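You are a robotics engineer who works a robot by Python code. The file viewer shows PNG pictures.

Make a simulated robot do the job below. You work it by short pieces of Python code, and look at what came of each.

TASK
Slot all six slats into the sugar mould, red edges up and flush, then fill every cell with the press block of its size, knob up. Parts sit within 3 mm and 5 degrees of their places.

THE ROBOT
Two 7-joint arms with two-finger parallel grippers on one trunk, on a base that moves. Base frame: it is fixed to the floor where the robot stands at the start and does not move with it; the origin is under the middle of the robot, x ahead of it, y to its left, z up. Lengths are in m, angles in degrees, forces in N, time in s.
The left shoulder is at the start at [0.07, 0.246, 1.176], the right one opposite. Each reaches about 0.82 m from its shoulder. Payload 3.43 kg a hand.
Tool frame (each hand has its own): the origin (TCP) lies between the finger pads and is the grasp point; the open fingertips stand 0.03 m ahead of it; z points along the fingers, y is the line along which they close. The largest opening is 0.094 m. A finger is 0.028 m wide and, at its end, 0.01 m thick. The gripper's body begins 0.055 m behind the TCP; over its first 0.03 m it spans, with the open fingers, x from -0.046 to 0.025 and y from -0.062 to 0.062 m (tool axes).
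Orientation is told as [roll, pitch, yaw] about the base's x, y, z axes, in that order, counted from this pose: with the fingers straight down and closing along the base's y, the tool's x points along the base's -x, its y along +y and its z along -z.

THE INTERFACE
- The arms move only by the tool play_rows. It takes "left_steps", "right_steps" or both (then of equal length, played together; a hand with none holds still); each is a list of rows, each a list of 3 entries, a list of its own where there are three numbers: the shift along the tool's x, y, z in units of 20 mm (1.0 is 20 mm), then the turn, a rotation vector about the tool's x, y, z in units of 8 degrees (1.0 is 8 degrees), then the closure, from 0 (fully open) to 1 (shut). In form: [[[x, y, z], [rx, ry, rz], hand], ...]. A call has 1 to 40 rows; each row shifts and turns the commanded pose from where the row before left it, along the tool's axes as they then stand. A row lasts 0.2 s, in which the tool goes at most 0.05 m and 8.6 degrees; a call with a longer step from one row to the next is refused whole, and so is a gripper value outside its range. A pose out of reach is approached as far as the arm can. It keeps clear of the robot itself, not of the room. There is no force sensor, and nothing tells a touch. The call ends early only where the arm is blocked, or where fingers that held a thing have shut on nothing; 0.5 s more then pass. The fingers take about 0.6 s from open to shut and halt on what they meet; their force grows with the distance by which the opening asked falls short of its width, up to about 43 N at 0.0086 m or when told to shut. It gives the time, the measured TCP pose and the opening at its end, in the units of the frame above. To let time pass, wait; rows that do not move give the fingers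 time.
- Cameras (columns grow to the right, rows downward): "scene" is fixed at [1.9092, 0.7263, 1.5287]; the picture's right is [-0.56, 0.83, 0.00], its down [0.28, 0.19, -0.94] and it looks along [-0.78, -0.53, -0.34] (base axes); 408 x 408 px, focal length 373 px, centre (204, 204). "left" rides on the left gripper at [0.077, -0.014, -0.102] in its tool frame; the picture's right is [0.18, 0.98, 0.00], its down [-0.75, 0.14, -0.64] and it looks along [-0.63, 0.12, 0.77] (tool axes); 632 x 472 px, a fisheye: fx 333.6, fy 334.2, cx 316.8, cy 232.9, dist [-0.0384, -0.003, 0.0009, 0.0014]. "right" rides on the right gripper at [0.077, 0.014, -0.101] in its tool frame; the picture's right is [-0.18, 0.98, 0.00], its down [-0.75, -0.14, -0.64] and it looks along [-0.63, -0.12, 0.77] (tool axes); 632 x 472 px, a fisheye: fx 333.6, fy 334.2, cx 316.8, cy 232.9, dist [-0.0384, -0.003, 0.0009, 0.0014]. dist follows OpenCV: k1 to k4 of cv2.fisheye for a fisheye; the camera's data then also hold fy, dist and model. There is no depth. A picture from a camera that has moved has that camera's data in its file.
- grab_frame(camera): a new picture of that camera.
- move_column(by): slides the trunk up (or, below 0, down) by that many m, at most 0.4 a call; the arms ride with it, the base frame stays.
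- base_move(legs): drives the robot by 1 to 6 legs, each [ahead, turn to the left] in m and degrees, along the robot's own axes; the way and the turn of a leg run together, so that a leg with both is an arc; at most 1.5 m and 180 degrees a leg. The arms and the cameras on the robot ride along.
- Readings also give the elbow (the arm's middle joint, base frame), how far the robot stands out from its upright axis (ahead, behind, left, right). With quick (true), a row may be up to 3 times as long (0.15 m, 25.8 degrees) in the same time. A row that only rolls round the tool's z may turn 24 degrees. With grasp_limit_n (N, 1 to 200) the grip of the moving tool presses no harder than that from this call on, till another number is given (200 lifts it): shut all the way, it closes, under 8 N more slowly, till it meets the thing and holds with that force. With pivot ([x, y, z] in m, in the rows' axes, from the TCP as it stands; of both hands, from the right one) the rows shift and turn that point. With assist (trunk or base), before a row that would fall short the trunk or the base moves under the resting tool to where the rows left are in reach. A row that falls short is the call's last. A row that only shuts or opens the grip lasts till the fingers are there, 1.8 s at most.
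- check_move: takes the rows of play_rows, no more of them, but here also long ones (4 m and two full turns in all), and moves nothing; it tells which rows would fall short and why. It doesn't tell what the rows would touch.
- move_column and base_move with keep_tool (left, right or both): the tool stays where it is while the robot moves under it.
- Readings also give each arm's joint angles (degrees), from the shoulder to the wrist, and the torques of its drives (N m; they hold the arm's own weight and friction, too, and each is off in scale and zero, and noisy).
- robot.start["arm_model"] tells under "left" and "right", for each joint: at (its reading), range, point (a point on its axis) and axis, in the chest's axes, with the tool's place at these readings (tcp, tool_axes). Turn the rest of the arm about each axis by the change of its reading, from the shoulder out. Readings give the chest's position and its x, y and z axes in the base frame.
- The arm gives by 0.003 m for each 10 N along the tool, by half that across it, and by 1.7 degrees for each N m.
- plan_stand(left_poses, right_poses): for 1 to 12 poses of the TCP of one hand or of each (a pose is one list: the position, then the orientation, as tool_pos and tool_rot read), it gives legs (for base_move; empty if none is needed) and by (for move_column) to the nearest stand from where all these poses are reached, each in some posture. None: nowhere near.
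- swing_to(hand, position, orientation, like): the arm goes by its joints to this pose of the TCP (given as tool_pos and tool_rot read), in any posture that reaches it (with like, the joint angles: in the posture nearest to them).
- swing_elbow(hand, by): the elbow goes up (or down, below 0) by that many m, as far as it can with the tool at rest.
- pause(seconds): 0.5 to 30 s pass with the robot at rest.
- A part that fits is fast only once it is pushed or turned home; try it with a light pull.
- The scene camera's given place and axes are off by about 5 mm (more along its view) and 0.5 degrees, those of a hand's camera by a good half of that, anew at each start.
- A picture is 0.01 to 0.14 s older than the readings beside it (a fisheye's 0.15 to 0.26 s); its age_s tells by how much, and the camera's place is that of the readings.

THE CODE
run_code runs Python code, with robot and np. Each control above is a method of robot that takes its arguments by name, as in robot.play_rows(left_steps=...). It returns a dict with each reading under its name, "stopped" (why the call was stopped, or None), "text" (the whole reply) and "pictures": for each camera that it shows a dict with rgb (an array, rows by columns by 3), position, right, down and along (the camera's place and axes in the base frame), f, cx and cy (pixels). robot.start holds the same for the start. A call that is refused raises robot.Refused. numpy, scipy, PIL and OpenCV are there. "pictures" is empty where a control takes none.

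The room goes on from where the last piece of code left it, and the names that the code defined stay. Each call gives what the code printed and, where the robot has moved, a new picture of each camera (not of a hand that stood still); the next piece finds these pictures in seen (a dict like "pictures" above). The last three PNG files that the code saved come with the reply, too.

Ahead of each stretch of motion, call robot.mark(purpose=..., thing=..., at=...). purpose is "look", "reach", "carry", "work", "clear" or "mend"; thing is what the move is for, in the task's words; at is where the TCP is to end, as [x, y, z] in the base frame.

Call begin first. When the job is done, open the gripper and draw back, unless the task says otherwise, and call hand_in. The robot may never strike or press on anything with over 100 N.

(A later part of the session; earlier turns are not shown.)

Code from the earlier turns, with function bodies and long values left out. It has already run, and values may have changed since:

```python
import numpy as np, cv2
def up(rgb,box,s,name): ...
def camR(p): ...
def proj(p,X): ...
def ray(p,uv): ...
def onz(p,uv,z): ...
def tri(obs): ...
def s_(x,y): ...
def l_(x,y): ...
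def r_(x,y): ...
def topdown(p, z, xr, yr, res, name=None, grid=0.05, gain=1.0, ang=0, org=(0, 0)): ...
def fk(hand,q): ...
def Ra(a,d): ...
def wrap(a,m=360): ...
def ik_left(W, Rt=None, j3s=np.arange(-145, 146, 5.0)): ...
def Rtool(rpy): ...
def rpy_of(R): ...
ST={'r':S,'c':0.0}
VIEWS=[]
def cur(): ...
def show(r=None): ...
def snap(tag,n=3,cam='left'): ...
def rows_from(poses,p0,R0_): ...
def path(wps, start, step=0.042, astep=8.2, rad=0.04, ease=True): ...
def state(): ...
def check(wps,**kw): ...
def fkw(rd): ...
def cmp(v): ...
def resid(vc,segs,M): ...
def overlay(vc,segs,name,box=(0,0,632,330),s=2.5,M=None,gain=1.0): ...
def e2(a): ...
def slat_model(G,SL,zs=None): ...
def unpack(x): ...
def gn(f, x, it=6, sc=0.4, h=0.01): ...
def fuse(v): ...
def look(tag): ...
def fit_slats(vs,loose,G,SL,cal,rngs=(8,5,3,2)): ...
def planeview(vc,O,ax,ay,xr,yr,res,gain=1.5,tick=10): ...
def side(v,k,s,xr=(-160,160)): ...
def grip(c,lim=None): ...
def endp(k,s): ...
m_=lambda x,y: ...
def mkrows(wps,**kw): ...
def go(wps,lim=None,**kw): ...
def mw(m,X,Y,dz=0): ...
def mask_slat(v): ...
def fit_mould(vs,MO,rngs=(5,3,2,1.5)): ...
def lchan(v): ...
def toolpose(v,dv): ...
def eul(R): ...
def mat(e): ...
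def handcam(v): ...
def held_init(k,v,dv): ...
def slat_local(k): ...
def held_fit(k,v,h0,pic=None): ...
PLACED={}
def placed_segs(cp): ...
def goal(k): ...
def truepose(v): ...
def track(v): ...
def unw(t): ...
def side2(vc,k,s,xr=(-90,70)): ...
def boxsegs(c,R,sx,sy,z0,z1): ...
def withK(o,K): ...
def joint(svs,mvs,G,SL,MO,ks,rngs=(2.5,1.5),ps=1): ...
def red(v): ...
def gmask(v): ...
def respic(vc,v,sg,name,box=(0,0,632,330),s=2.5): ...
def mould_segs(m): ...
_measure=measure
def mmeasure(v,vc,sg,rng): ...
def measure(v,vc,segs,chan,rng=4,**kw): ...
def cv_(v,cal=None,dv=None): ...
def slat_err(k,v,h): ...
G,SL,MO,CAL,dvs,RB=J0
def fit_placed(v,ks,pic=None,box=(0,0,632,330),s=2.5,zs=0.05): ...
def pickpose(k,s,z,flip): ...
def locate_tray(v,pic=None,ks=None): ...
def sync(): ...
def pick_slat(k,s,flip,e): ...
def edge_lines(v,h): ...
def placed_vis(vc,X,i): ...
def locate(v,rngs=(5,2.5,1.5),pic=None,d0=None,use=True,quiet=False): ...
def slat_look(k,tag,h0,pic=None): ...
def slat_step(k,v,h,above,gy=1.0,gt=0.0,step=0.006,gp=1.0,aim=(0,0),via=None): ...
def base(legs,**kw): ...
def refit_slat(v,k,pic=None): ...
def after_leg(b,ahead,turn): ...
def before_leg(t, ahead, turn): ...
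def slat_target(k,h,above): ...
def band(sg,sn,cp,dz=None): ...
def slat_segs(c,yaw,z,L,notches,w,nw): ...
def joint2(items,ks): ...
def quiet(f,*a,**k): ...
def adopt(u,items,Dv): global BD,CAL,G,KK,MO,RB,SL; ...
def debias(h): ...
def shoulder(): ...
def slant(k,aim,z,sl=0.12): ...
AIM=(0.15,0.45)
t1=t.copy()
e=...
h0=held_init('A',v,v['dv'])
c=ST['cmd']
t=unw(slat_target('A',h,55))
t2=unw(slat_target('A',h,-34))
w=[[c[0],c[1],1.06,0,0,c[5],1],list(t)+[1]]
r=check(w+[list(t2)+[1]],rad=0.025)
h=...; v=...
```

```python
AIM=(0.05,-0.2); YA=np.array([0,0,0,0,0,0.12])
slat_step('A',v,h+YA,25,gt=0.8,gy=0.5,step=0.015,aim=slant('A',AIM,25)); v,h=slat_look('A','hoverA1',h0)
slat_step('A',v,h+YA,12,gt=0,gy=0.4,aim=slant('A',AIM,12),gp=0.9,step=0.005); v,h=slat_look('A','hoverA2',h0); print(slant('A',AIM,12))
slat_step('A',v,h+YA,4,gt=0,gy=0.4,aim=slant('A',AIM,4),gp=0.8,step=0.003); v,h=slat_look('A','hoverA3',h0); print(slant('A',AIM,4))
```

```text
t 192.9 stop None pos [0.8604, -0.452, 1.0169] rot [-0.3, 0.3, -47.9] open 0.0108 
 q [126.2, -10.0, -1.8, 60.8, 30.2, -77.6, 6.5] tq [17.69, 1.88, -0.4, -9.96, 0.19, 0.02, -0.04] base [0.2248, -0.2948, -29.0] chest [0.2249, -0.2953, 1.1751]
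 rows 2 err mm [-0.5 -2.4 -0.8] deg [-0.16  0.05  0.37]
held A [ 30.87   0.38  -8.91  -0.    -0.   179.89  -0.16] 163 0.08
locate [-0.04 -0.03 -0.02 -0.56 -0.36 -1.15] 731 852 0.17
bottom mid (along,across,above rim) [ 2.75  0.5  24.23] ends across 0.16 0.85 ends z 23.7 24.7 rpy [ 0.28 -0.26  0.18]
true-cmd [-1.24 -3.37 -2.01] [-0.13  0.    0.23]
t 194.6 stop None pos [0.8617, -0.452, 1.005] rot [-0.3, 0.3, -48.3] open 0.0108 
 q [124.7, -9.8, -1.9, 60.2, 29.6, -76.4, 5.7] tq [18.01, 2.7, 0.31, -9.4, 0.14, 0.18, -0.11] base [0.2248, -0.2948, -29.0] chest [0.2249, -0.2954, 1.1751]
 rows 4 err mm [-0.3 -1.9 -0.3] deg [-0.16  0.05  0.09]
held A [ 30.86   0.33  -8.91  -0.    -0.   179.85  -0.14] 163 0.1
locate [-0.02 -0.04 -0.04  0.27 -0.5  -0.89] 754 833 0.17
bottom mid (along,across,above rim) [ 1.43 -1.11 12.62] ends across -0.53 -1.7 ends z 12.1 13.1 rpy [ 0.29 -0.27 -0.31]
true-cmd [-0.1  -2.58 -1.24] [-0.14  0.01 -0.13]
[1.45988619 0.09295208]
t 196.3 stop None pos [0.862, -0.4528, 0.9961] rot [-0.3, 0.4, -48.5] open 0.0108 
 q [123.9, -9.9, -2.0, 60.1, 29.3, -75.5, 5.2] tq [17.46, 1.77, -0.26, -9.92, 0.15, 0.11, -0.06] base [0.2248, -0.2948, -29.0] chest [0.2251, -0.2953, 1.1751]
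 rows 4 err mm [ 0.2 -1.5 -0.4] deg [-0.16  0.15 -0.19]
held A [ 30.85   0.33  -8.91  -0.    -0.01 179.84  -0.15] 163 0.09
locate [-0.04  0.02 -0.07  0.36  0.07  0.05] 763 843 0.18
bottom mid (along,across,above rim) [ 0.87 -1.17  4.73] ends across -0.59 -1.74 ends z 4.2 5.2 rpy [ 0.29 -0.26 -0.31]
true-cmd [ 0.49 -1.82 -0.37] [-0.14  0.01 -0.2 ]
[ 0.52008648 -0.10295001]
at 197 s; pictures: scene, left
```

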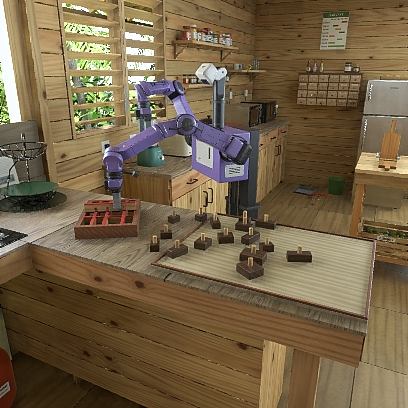

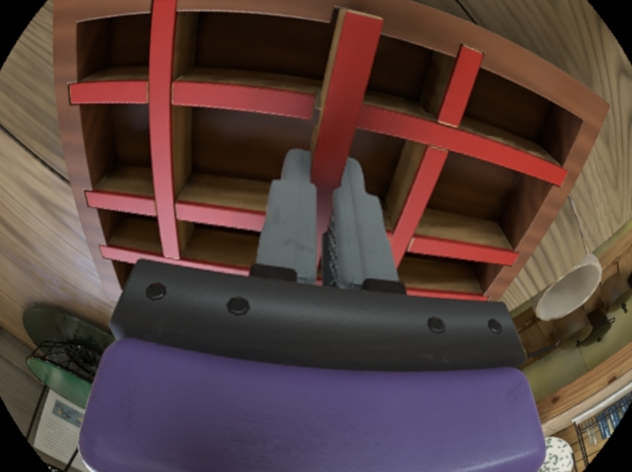

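```python
slat_step('A',v,h+YA,2,gt=0,gy=0.3,aim=slant('A',AIM,2),gp=0.6,step=0.0012); v,h=slat_look('A','hoverA4',h0); print(slant('A',AIM,2))
up(v['rgb'],(310,0,400,50),12,'a.png')
```

```text
t 197.9 stop None pos [0.8631, -0.4527, 0.9925] rot [-0.2, 0.2, -48.5] open 0.0108 
 q [123.5, -10.0, -2.0, 60.1, 29.3, -75.2, 5.2] tq [17.87, 1.79, 0.0, -9.5, 0.17, 0.13, -0.09] base [0.2248, -0.2948, -29.0] chest [0.2251, -0.2954, 1.1751]
 rows 4 err mm [ 1.5 -0.7 -1.1] deg [-0.06 -0.05 -0.24]
held A [ 30.85   0.34  -8.91  -0.    -0.   179.85  -0.14] 162 0.09
locate [-0.05  0.04 -0.02 -0.7  -0.52  0.59] 763 824 0.19
bottom mid (along,across,above rim) [ 0.64 -0.24  1.74] ends across 0.33 -0.81 ends z 1.2 2.3 rpy [ 0.3  -0.29 -0.3 ]
true-cmd [ 0.23 -1.91 -0.47] [-0.15  0.04 -0.25]
[ 0.28498181 -0.15117839]
at 198 s; pictures: scene, left, a.png
```

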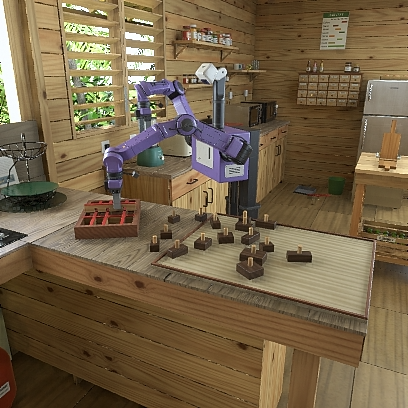

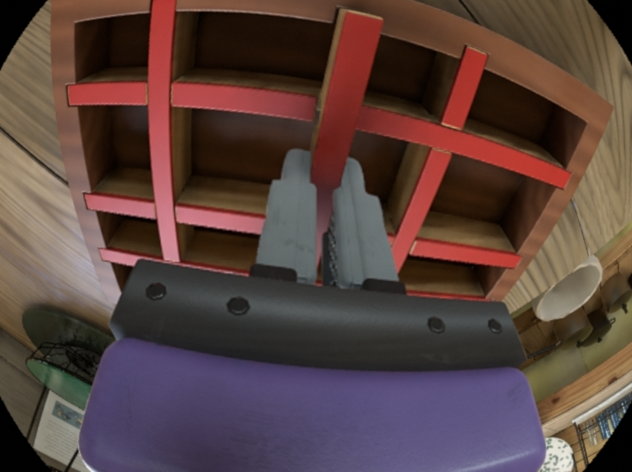

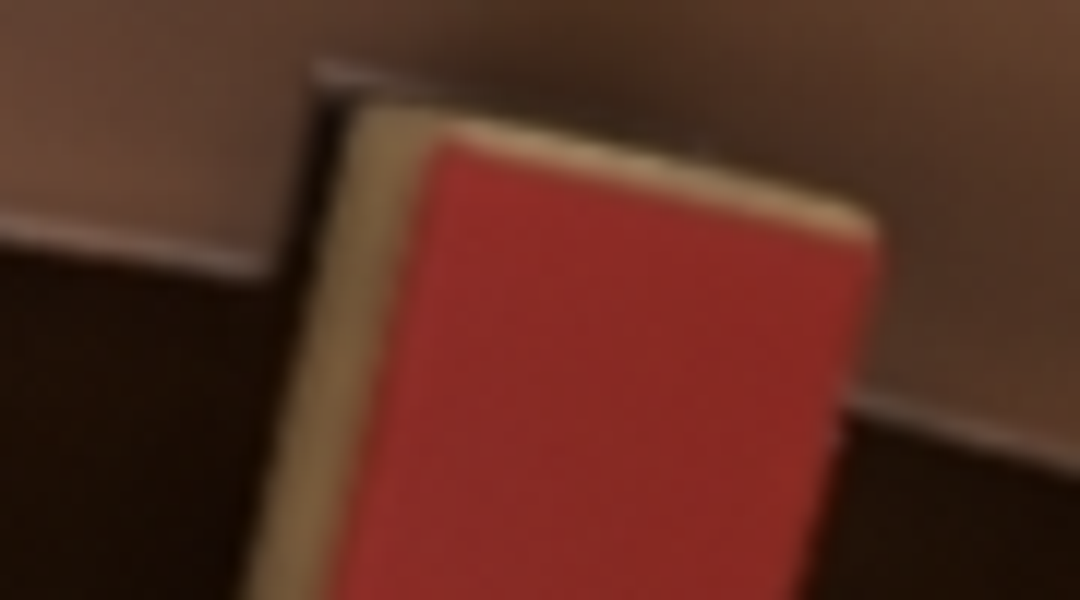

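```python
slat_step('A',v,h,-2,gt=0,gy=0.45,aim=AIM,gp=0.7,step=0.0012,via=1.0); v,h=slat_look('A','inA1',h0); show()
up(v['rgb'],(310,0,400,50),12,'a.png')
```

```text
t 199.5 stop None pos [0.8612, -0.4551, 0.9893] rot [-0.3, 0.4, -48.0] open 0.0108 
 q [123.1, -10.1, -2.1, 60.0, 29.2, -74.8, 5.6] tq [18.14, 2.4, -0.19, -9.89, 0.15, 0.13, -0.07] base [0.2248, -0.2948, -29.0] chest [0.2251, -0.2953, 1.1751]
 rows 5 err mm [-0.5 -2.7 -0.4] deg [-0.16  0.15  0.12]
held A [ 30.85   0.32  -8.91  -0.    -0.01 179.83  -0.15] 162 0.08
locate [-0.07 -0.02 -0.04  0.48  0.4   0.16] 763 808 0.17
bottom mid (along,across,above rim) [ 0.35  0.14 -2.04] ends across -0.14 0.42 ends z -2.7 -1.4 rpy [ 0.3  -0.36  0.15]
true-cmd [-0.16 -2.17 -0.32] [-0.15  0.1   0.09]
t 200.0 stop None pos [0.8613, -0.4552, 0.9892] rot [-0.3, 0.4, -48.0] open 0.0108 
 q [123.1, -10.1, -2.1, 60.0, 29.2, -74.8, 5.6] tq [18.45, 2.33, 0.08, -9.8, 0.21, 0.04, 0.0] base [0.2248, -0.2948, -29.0] chest [0.2251, -0.2953, 1.1751]
at 200 s; pictures: scene, left, a.png
```

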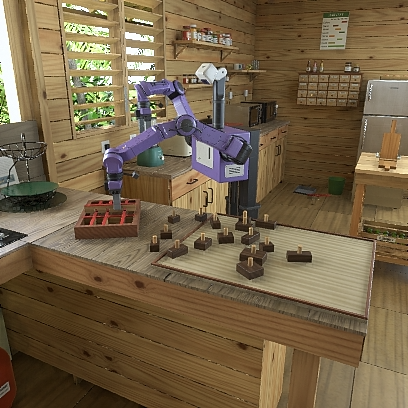

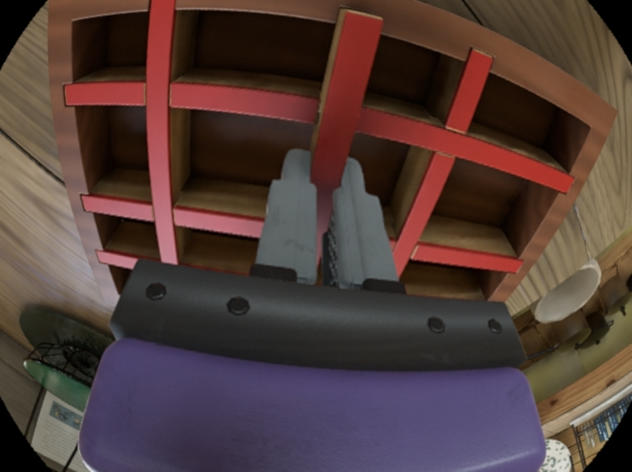

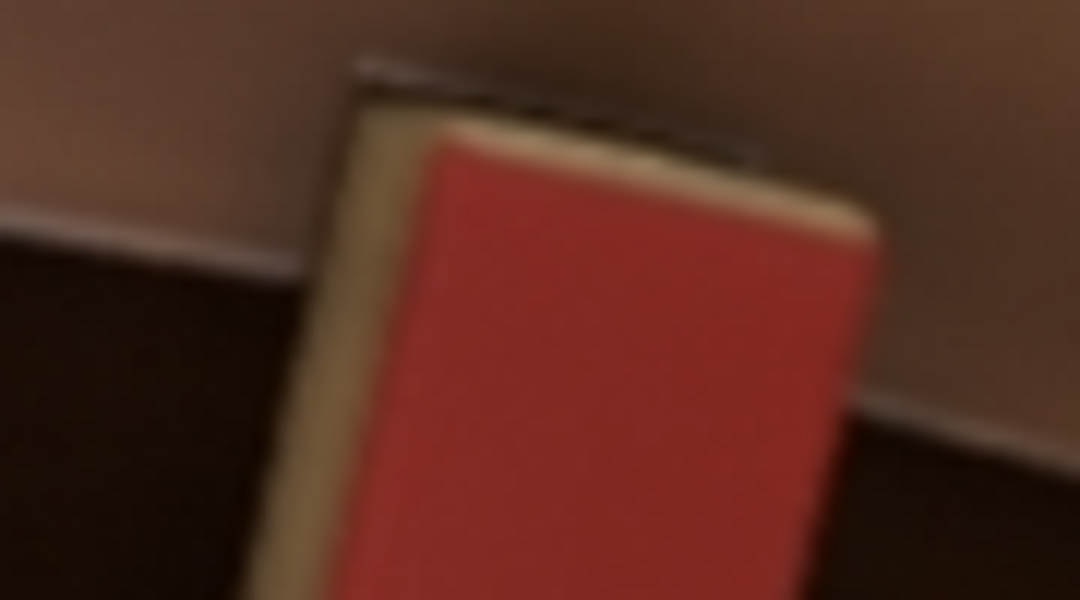

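```python
YA=np.array([0,0,0,0,0,0.2])
slat_step('A',v,h+YA,-12,gt=0,gy=0.45,aim=AIM,gp=0.5,step=0.003); v,h=slat_look('A','inA2',h0); show()
```

```text
t 201.3 stop None pos [0.8618, -0.454, 0.9798] rot [-0.3, 0.4, -48.0] open 0.0108 
 q [121.9, -10.2, -2.2, 59.7, 28.9, -73.7, 5.2] tq [18.42, 1.63, 0.14, -9.67, 0.15, 0.14, -0.11] base [0.2248, -0.2948, -29.0] chest [0.2251, -0.2954, 1.1751]
 rows 5 err mm [-0.2 -1.7  0.2] deg [-0.16  0.15  0.28]
held A [ 30.84   0.37  -8.91  -0.    -0.01 179.86  -0.14] 164 0.09
locate [-0.05 -0.02 -0.01  0.27 -0.47 -0.39] 779 827 0.19
bottom mid (along,across,above rim) [ -0.04   0.05 -11.89] ends across -0.27 0.37 ends z -12.6 -11.2 rpy [ 0.3  -0.36  0.17]
true-cmd [-0.13 -2.48 -0.01] [-0.16  0.11  0.27]
t 201.8 stop None pos [0.8617, -0.4541, 0.9798] rot [-0.3, 0.4, -48.0] open 0.0108 
 q [121.9, -10.2, -2.2, 59.8, 28.9, -73.7, 5.2] tq [18.86, 2.0, 0.03, -9.52, 0.16, 0.03, -0.07] base [0.2248, -0.2948, -29.0] chest [0.2251, -0.2954, 1.1751]
at 202 s; pictures: scene, left
```

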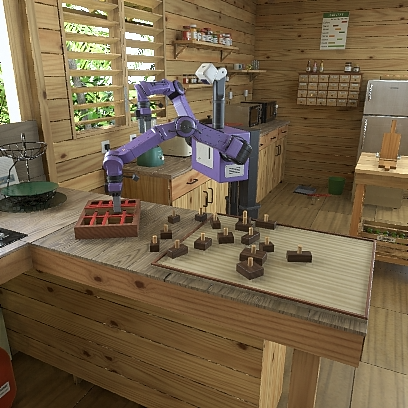

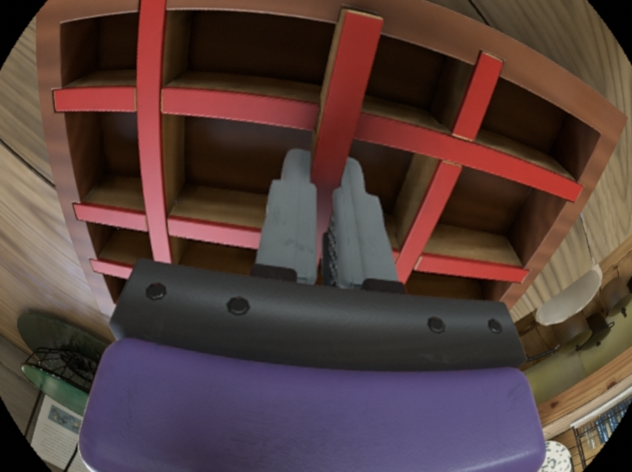

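```python
slat_step('A',v,h+YA,-14.8,gt=0,gy=0.45,aim=AIM,gp=0.6,step=0.0012); v,h=slat_look('A','inA3',h0); show()
up(v['rgb'],(290,90,380,140),12,'a.png')
```

```text
t 202.9 stop None pos [0.8607, -0.4538, 0.9764] rot [-0.3, 0.3, -48.5] open 0.0108 
 q [121.8, -10.1, -2.1, 60.2, 28.6, -73.0, 4.5] tq [18.46, 2.85, 0.24, -8.87, 0.07, -0.02, -0.15] base [0.2248, -0.2948, -29.0] chest [0.2251, -0.2954, 1.1751]
 rows 4 err mm [-1.5 -1.7 -0.1] deg [-0.16  0.05 -0.06]
held A [ 30.84   0.35  -8.91  -0.    -0.01 179.85  -0.13] 165 0.08
locate [-0.06 -0.    0.04  0.54 -0.18 -0.61] 779 814 0.17
bottom mid (along,across,above rim) [  0.87   0.04 -15.13] ends across 0.57 -0.48 ends z -15.8 -14.5 rpy [ 0.31 -0.34 -0.28]
true-cmd [-0.72 -1.86 -0.16] [-0.17  0.09 -0.01]
t 203.4 stop None pos [0.8607, -0.4538, 0.9764] rot [-0.2, 0.5, -48.6] open 0.0108 
 q [121.9, -10.1, -2.1, 60.2, 28.6, -73.0, 4.5] tq [18.1, 2.63, -0.11, -9.26, 0.16, -0.05, -0.14] base [0.2248, -0.2948, -29.0] chest [0.2251, -0.2955, 1.1751]
at 203 s; pictures: scene, left, a.png
```

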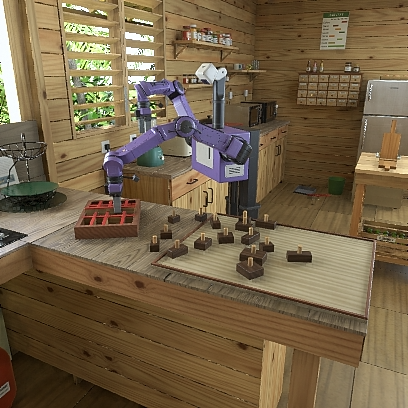

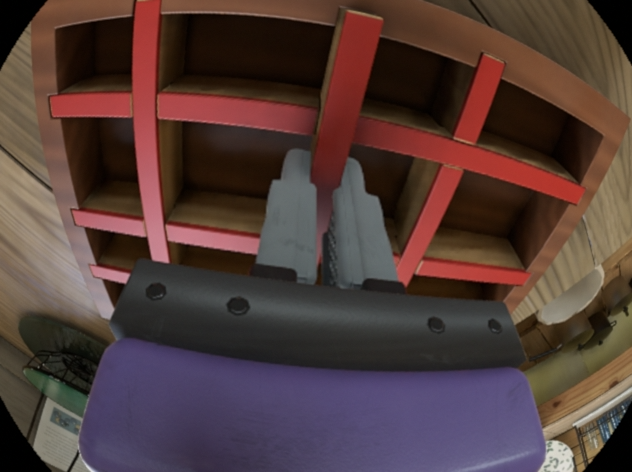

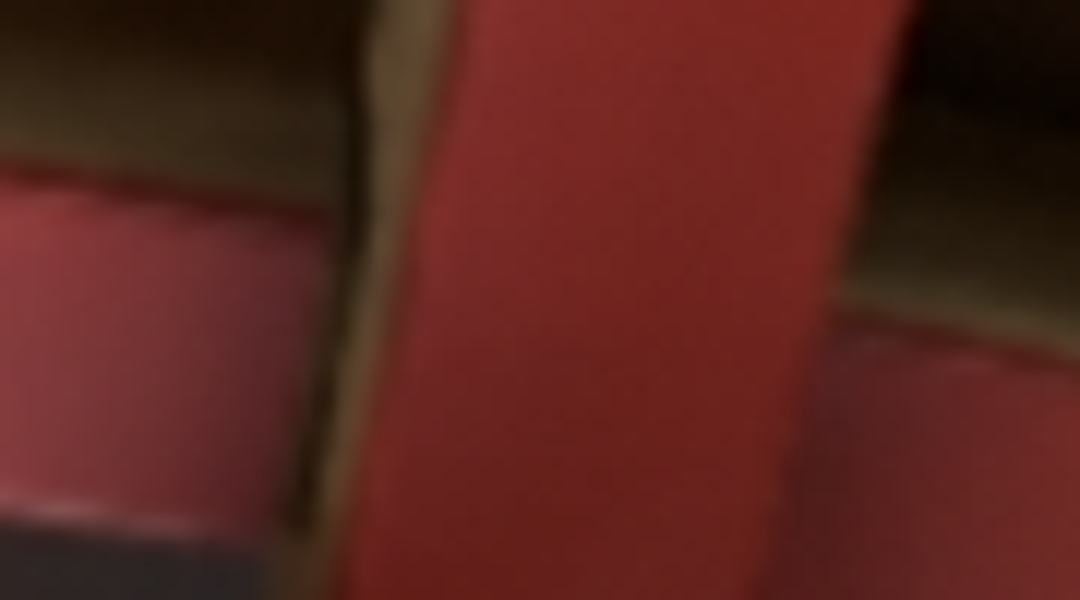

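```python
slat_step('A',v,h+YA,-18.5,gt=0,gy=0,aim=(0.05,-0.1),gp=0.7,step=0.001,via=-15.5); v,h=slat_look('A','inA4',h0); show()
```

```text
t 204.6 stop None pos [0.8626, -0.4535, 0.9727] rot [-0.2, 0.5, -48.6] open 0.0108 
 q [121.3, -10.1, -2.2, 59.9, 28.5, -72.8, 4.4] tq [18.43, 1.62, 0.11, -10.13, 0.12, 0.12, -0.08] base [0.2248, -0.2948, -29.0] chest [0.2251, -0.2954, 1.1751]
 rows 5 err mm [-0.  -1.  -0.2] deg [-0.06  0.25 -0.16]
held A [ 30.83   0.38  -8.91  -0.    -0.   179.86  -0.12] 165 0.07
locate [-0.11  0.02  0.01 -0.23 -0.26 -0.2 ] 770 820 0.17
bottom mid (along,across,above rim) [  0.37  -0.09 -18.95] ends across 0.49 -0.67 ends z -19.6 -18.3 rpy [ 0.3  -0.36 -0.31]
true-cmd [-0.72 -1.77 -0.42] [-0.16  0.11 -0.04]
t 205.1 stop None pos [0.8626, -0.4536, 0.9725] rot [-0.2, 0.5, -48.6] open 0.0108 
 q [121.3, -10.1, -2.2, 59.9, 28.5, -72.8, 4.4] tq [18.64, 1.96, -0.11, -10.0, 0.15, 0.08, -0.06] base [0.2248, -0.2948, -29.0] chest [0.2251, -0.2954, 1.1751]
at 205 s; pictures: scene, left
```

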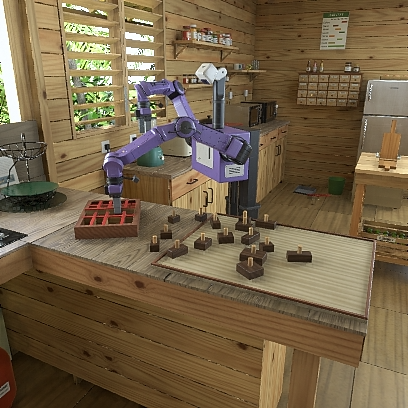

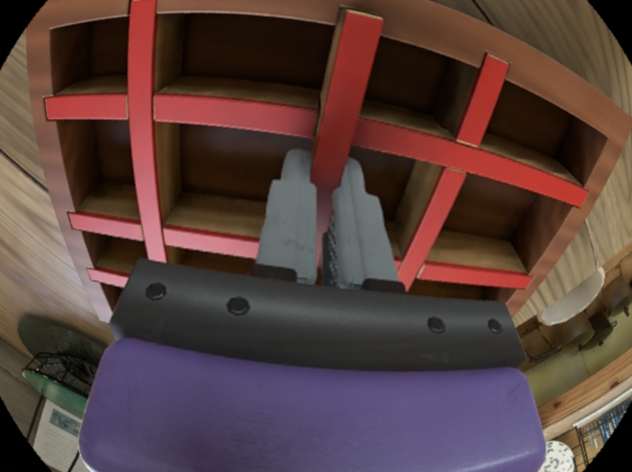

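```python
slat_step('A',v,h,-33.0,aim=AIM,gp=0.0,gy=0,step=0.005)
robot.mark(purpose='clear',thing='sixth slat',at=[0.86,-0.45,1.05])
grip(0.68); PLACED['A']=np.r_[goal('A'),0.28]+[0.1,0.3,-0.25,0]
TAG={a['tag']:a for a in VIEWS}
for t,n in (('turn2','a'),('turn4','b'),('back1','c')): topdown(cv_(TAG[t]),0.928,(0.52,1.03),(-0.32,0.40),0.0005,n+'.png',gain=1.4)
def cells():
    xs=[-MO['IX']]+[PLACED[k][0]+s*6 for k in 'CAB' for s in (-1,1)]+[MO['IX']]; ys=[-MO['IY']]+[PLACED[k][1]+s*6 for k in 'EDF' for s in (-1,1)]+[MO['IY']]
    return np.array(xs).reshape(4,2),np.array(ys).reshape(4,2)
cx,cy=cells(); print(np.diff(cx).ravel(),np.diff(cy).ravel())
```

```text
t 206.5 stop None pos [0.8609, -0.4536, 0.9587] rot [-0.2, 0.5, -48.6] open 0.0108 
 q [119.8, -10.2, -2.3, 59.8, 28.0, -71.1, 3.8] tq [18.69, 2.62, -0.33, -9.17, 0.08, 0.05, -0.1] base [0.2248, -0.2948, -29.0] chest [0.2251, -0.2954, 1.1751]
 rows 4 err mm [-1.7 -1.1  0. ] deg [-0.06  0.25 -0.16]
t 207.0 stop None pos [0.861, -0.4536, 0.9586] rot [-0.2, 0.5, -48.6] open 0.0296 
 q [119.8, -10.2, -2.3, 59.7, 28.0, -71.1, 3.8] tq [17.54, 2.46, 0.16, -9.24, 0.14, 0.02, -0.08] base [0.2248, -0.2948, -29.0] chest [0.225, -0.2953, 1.1751]
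[48.2711557  71.78116494 48.32338662 83.35400027] [36.21807303 35.94721769 60.43766272 35.57719343]
at 207 s; pictures: scene, left, a.png, b.png, c.png
```

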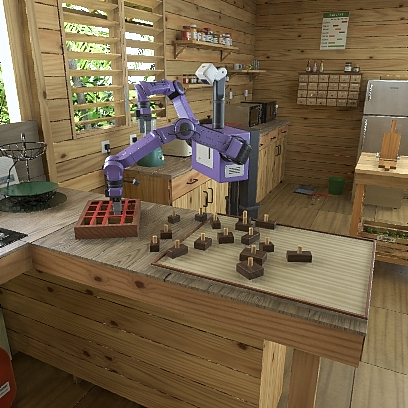

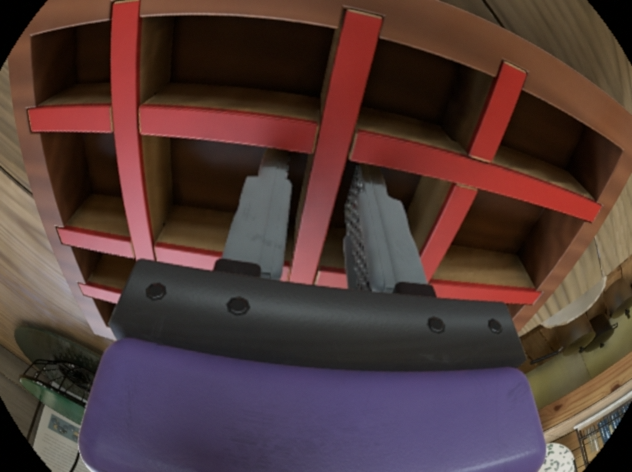

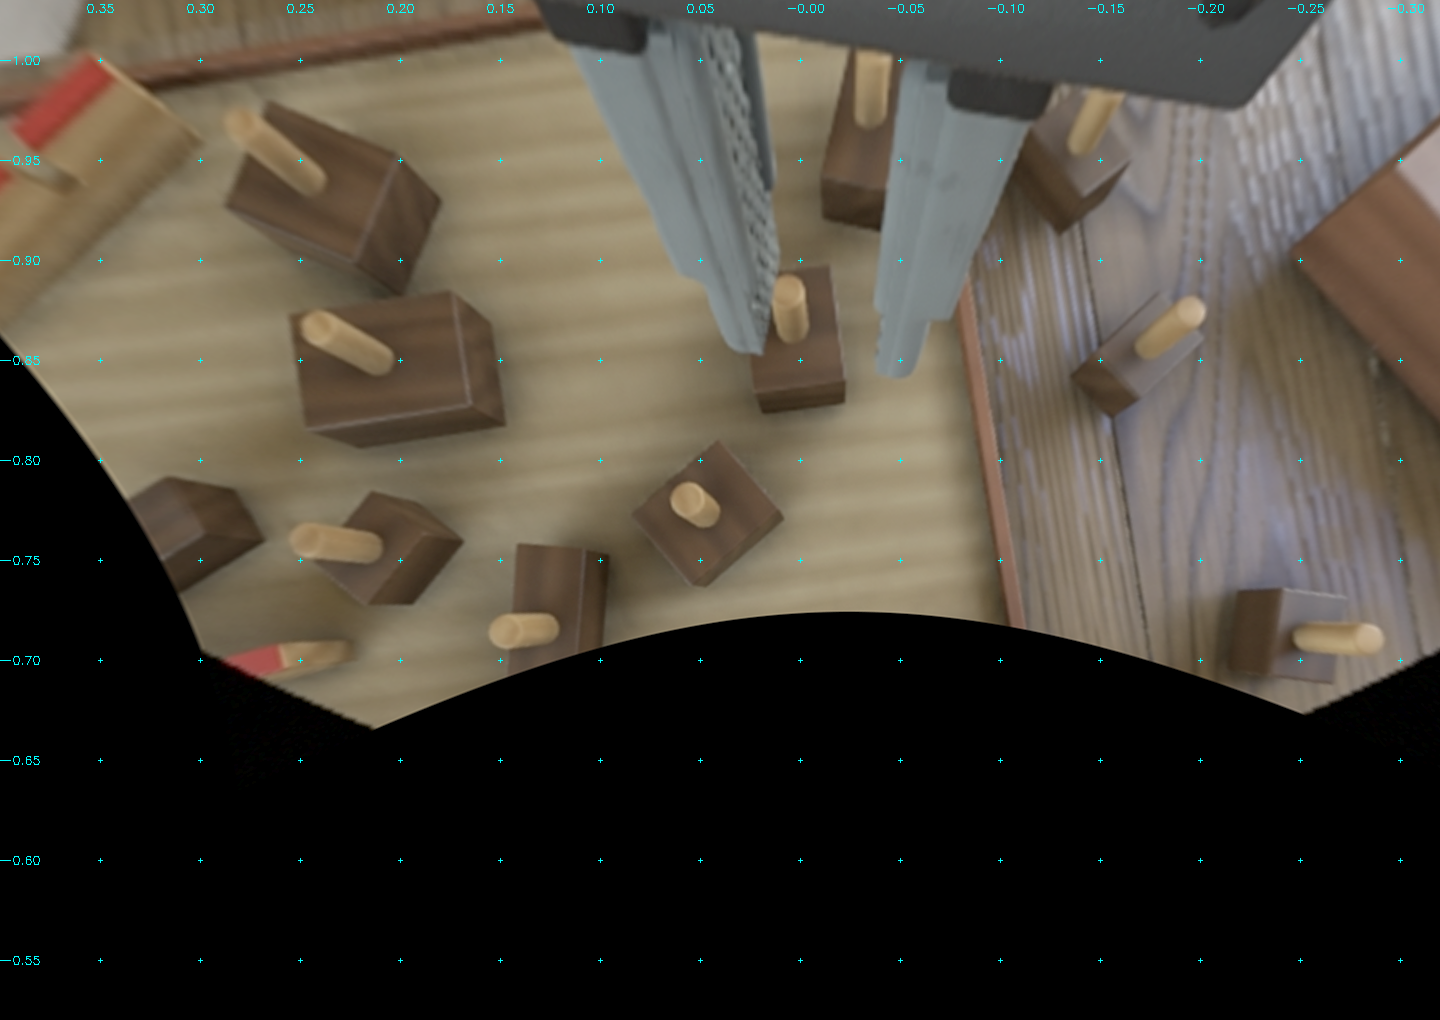

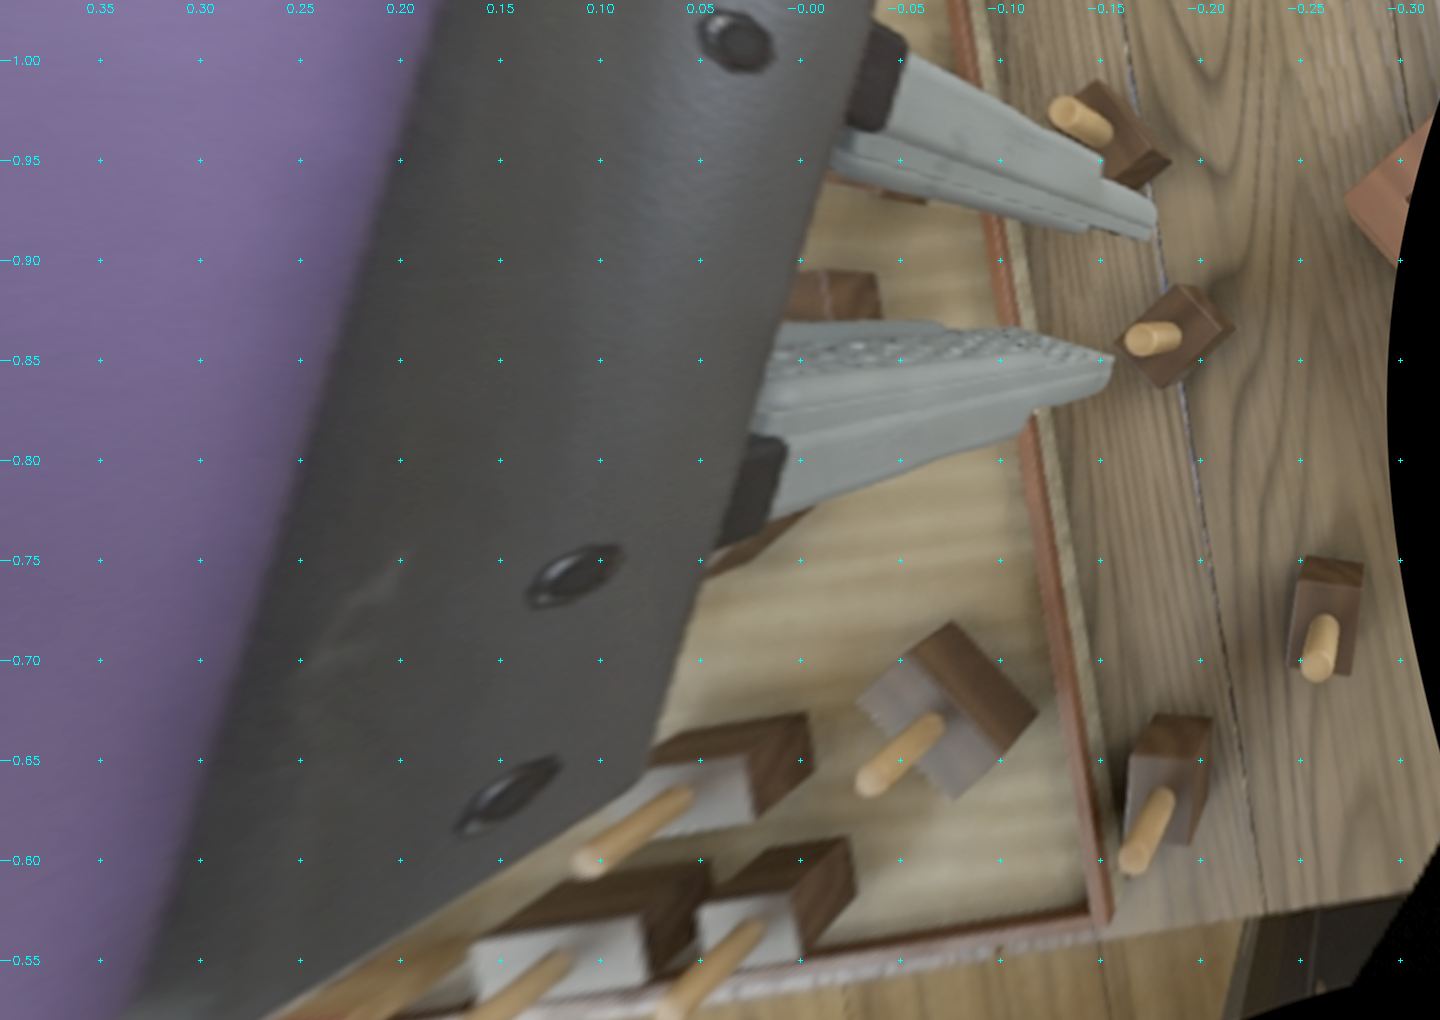

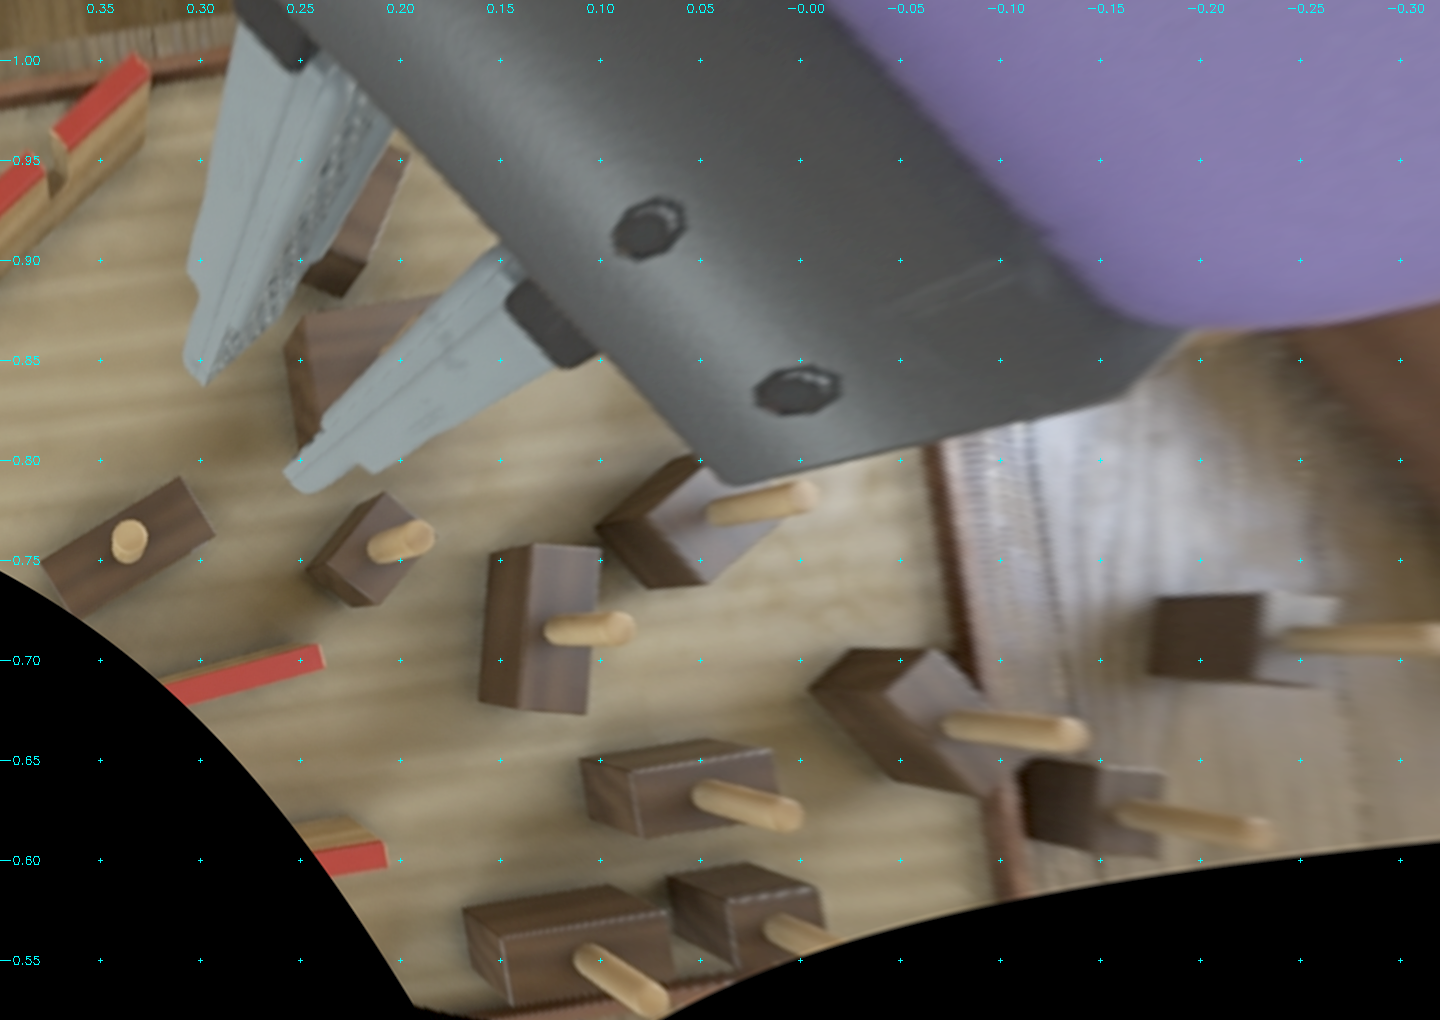

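```python
BL={1:(712,-255,-5,48,36,0),2:(625,-177,-2,48,36,0),3:(860,-179,-47,48,36,0),4:(962,-146,38,48,36,0),5:(567,18,99,48,36,1),6:(757,212,-42,48,36,1),
7:(632,52,98,72,36,1),8:(668,-70,43,72,36,1),9:(965,-35,-12,72,36,1),10:(713,122,-5,84,36,1),11:(553,112,99,84,36,1),12:(756,336,-58,84,36,1),
13:(773,46,-48,60,48,1),14:(865,4,7,60,48,1),15:(937,240,65,72,60,1),16:(847,207,98,84,60,1)}
BP={k:np.array(b[:3],float) for k,b in BL.items()}
BG=dict(cl=2.5,H=26.,z0=902.,z1=906.7,r=7.,kh=30.)
def bsize(k,bg=None): bg=bg or BG; return BL[k][3]-bg['cl'],BL[k][4]-bg['cl']
_C=np.array([(1,1),(-1,1),(-1,-1),(1,-1)],float); _N=np.array([(0,1,0),(-1,0,0),(0,-1,0),(1,0,0)],float)
def block_segs(c,R,L,W,cp,bg=None):
    # c: centre of the bottom (m). 12 box edges, 2 knob sides, 10 knob-top arcs; with visibility
    bg=bg or BG; H,r,kh=bg['H'],bg['r'],bg['kh']; q=R.T@(cp-c)*1e3; B=np.c_[_C*[L/2,W/2],np.zeros(4)]; T=B+[0,0,H]
    fv=((q-B)*_N).sum(1)>0; s=[(T[i],T[(i+1)%4]) for i in range(4)]+[(B[i],B[(i+1)%4]) for i in range(4)]+[(B[i],T[i]) for i in range(4)]
    sil=[not a for a in fv]+list(fv)+[fv[i]!=fv[i-1] for i in range(4)]; inner=list(fv)+[False]*4+[fv[i] and fv[i-1] for i in range(4)]
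    a0=np.arctan2(q[1],q[0]); da=np.arccos(min(r/np.hypot(q[0],q[1]),.99)); P=lambda a,z:np.array([r*np.cos(a),r*np.sin(a),z])
    s+=[(P(a0+g*da,H),P(a0+g*da,H+kh)) for g in (1,-1)]; an=np.linspace(a0+da,a0+2*np.pi-da,6); s+=[(P(a,H+kh)*[1.03,1.03,1],P(b,H+kh)*[1.03,1.03,1]) for a,b in zip(an,an[1:])]
    an=np.linspace(a0-da,a0+da,6); s+=[(P(a,H)*[1.03,1.03,1],P(b,H)*[1.03,1.03,1]) for a,b in zip(an,an[1:])]
    return c+np.array(s)@R.T*1e-3,np.array(sil+[False]*12),np.array(inner+[False]*12)
def bmeasure(v,vc,c,R,L,W,rng,bg=None,knob=True,dark=True,thr=2.0,inner=False):
    bg=bg or BG; sg,sil,inn=block_segs(c,R,L,W,vc['position'],bg); cen=c+R@[0,0,bg['H']/2e3]
    hull=cv2.convexHull(proj(vc,sg[12:].reshape(-1,3)).astype(np.float32))
    vis=lambda vc,X,i:np.array([cv2.pointPolygonTest(hull,(float(a),float(b)),True)<-2.5 for a,b in proj(vc,X)])
    if '_lum' not in v: v['_lum']=v['rgbf'].mean(-1)
    ix=np.flatnonzero(sil|(inn if inner else False)); sn=[cen-sg[i].mean(0) for i in ix]
    A=_measure(v,vc,sg[ix],-v['rgbf'][...,1],rng,sign=[a/np.linalg.norm(a) for a in sn],thr=thr,margin=2,spacing=2,vis=vis) if dark else _measure(v,vc,sg[ix],v['rgbf'],rng,thr=thr,margin=2,spacing=2,vis=vis)
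    A[:,0]=ix[A[:,0].astype(int)]
    if not knob: return A
    kc=c+R@[0,0,(bg['H']+bg['kh']/2)/1e3]; sn=[kc-s.mean(0) for s in sg[12:]]
    B=_measure(v,vc,sg[12:],v['rgbf'][...,0]-0.5*v['rgbf'][...,2],rng,sign=[a/np.linalg.norm(a) for a in sn],thr=2.5,margin=0.8,spacing=2); B[:,0]+=12
    return np.r_[A,B]
def bpose(k,p,bg=None): bg=bg or BG; return np.array([p[0],p[1],bg['z1'] if BL[k][5] else bg['z0']])*1e-3,mat([0,0,p[2]])
bv=[TAG[t] for t in ('start','toD2c','turn2','turn3','turn4','back1','turn1','liftD','carryB','liftF','liftE')]
for t in ('turn1','liftD','carryB','liftF','liftE'): mask_slat(TAG[t])
VC=[cv_(a,None,a.get('dv')) for a in bv]; gkeys=list(BG)
for rng in (7,5,3,2,2):
    N=6+3*16; Hm=np.eye(N)*1e-2; b=np.zeros(N); info={}
    for j,k in enumerate(BL):
        c,R=bpose(k,BP[k]); Ms=[(vc,bmeasure(a,vc,c,R,*bsize(k),rng*min(1,0.3/np.linalg.norm(vc['position']-c)))) for a,vc in zip(bv,VC) if np.linalg.norm((vc['position']-c)[:2])<0.33]
        def f(x):
            bg=dict(zip(gkeys,x[:6])); c,R=bpose(k,x[6:],bg); return np.concatenate([resid(vc,block_segs(c,R,*bsize(k,bg),vc['position'],bg)[0],M) for vc,M in Ms if len(M)])
        x=np.r_[[BG[q] for q in gkeys],BP[k]]; r=f(x); w=1/np.sqrt(1+(r/(rng/4))**2); J=np.array([(f(x+0.01*e)-r)*100 for e in np.eye(9)]).T*w[:,None]
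        ix=np.r_[0:6,6+3*j:9+3*j]; Hm[np.ix_(ix,ix)]+=J.T@J; b[ix]+=J.T@(r*w); info[k]=(len(r),round(float(np.median(abs(r))),2))
    dx=-np.linalg.solve(Hm,b)
    for q,d in zip(gkeys,dx): BG[q]+=d
    for j,k in enumerate(BL): BP[k]=BP[k]+dx[6+3*j:9+3*j]
print({q:round(float(a),2) for q,a in BG.items()})
for k in BL: print(k,BP[k].round(1),BL[k][3:5],info[k])
def bvis(vc,k):
    sg,sil,inn=block_segs(*bpose(k,BP[k]),*bsize(k),vc['position']); m=sil|inn; m[12:]=True; return sg[m]
for i,n in ((2,'a'),(0,'b'),(10,'c')): overlay(VC[i],np.concatenate([bvis(VC[i],k) for k in BL]),n+'.png',gain=1.3)
```

```text
{'cl': 2.63, 'H': 27.16, 'z0': 893.75, 'z1': 905.48, 'r': 7.34, 'kh': 27.58}
1 [ 712.1 -256.8   -3. ] (48, 36) (211, 0.79)
2 [ 623.2 -177.2   -3.4] (48, 36) (111, 0.23)
3 [ 861.6 -180.2  -46.7] (48, 36) (451, 0.4)
4 [ 966.1 -144.8   36.9] (48, 36) (193, 0.39)
5 [569.6  18.   98.7] (48, 36) (166, 0.26)
6 [755.7 211.2 -39. ] (48, 36) (662, 0.25)
7 [635.3  52.8  98.9] (72, 36) (363, 0.32)
8 [670.5 -69.5  43.8] (72, 36) (280, 0.33)
9 [969.  -33.9 -12.7] (72, 36) (84, 0.23)
10 [716.  124.9  -4.3] (84, 36) (608, 0.36)
11 [554.9 110.8  98.9] (84, 36) (355, 0.37)
12 [756.  335.5 -58.7] (84, 36) (473, 0.23)
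13 [773.2  46.2 -49.2] (60, 48) (513, 0.49)
14 [863.2   3.2   7.2] (60, 48) (406, 0.44)
15 [935.3 239.4  67.6] (72, 60) (312, 0.24)
16 [847.6 206.   98.7] (84, 60) (630, 0.23)
at 207 s; pictures: a.png, b.png, c.png
```

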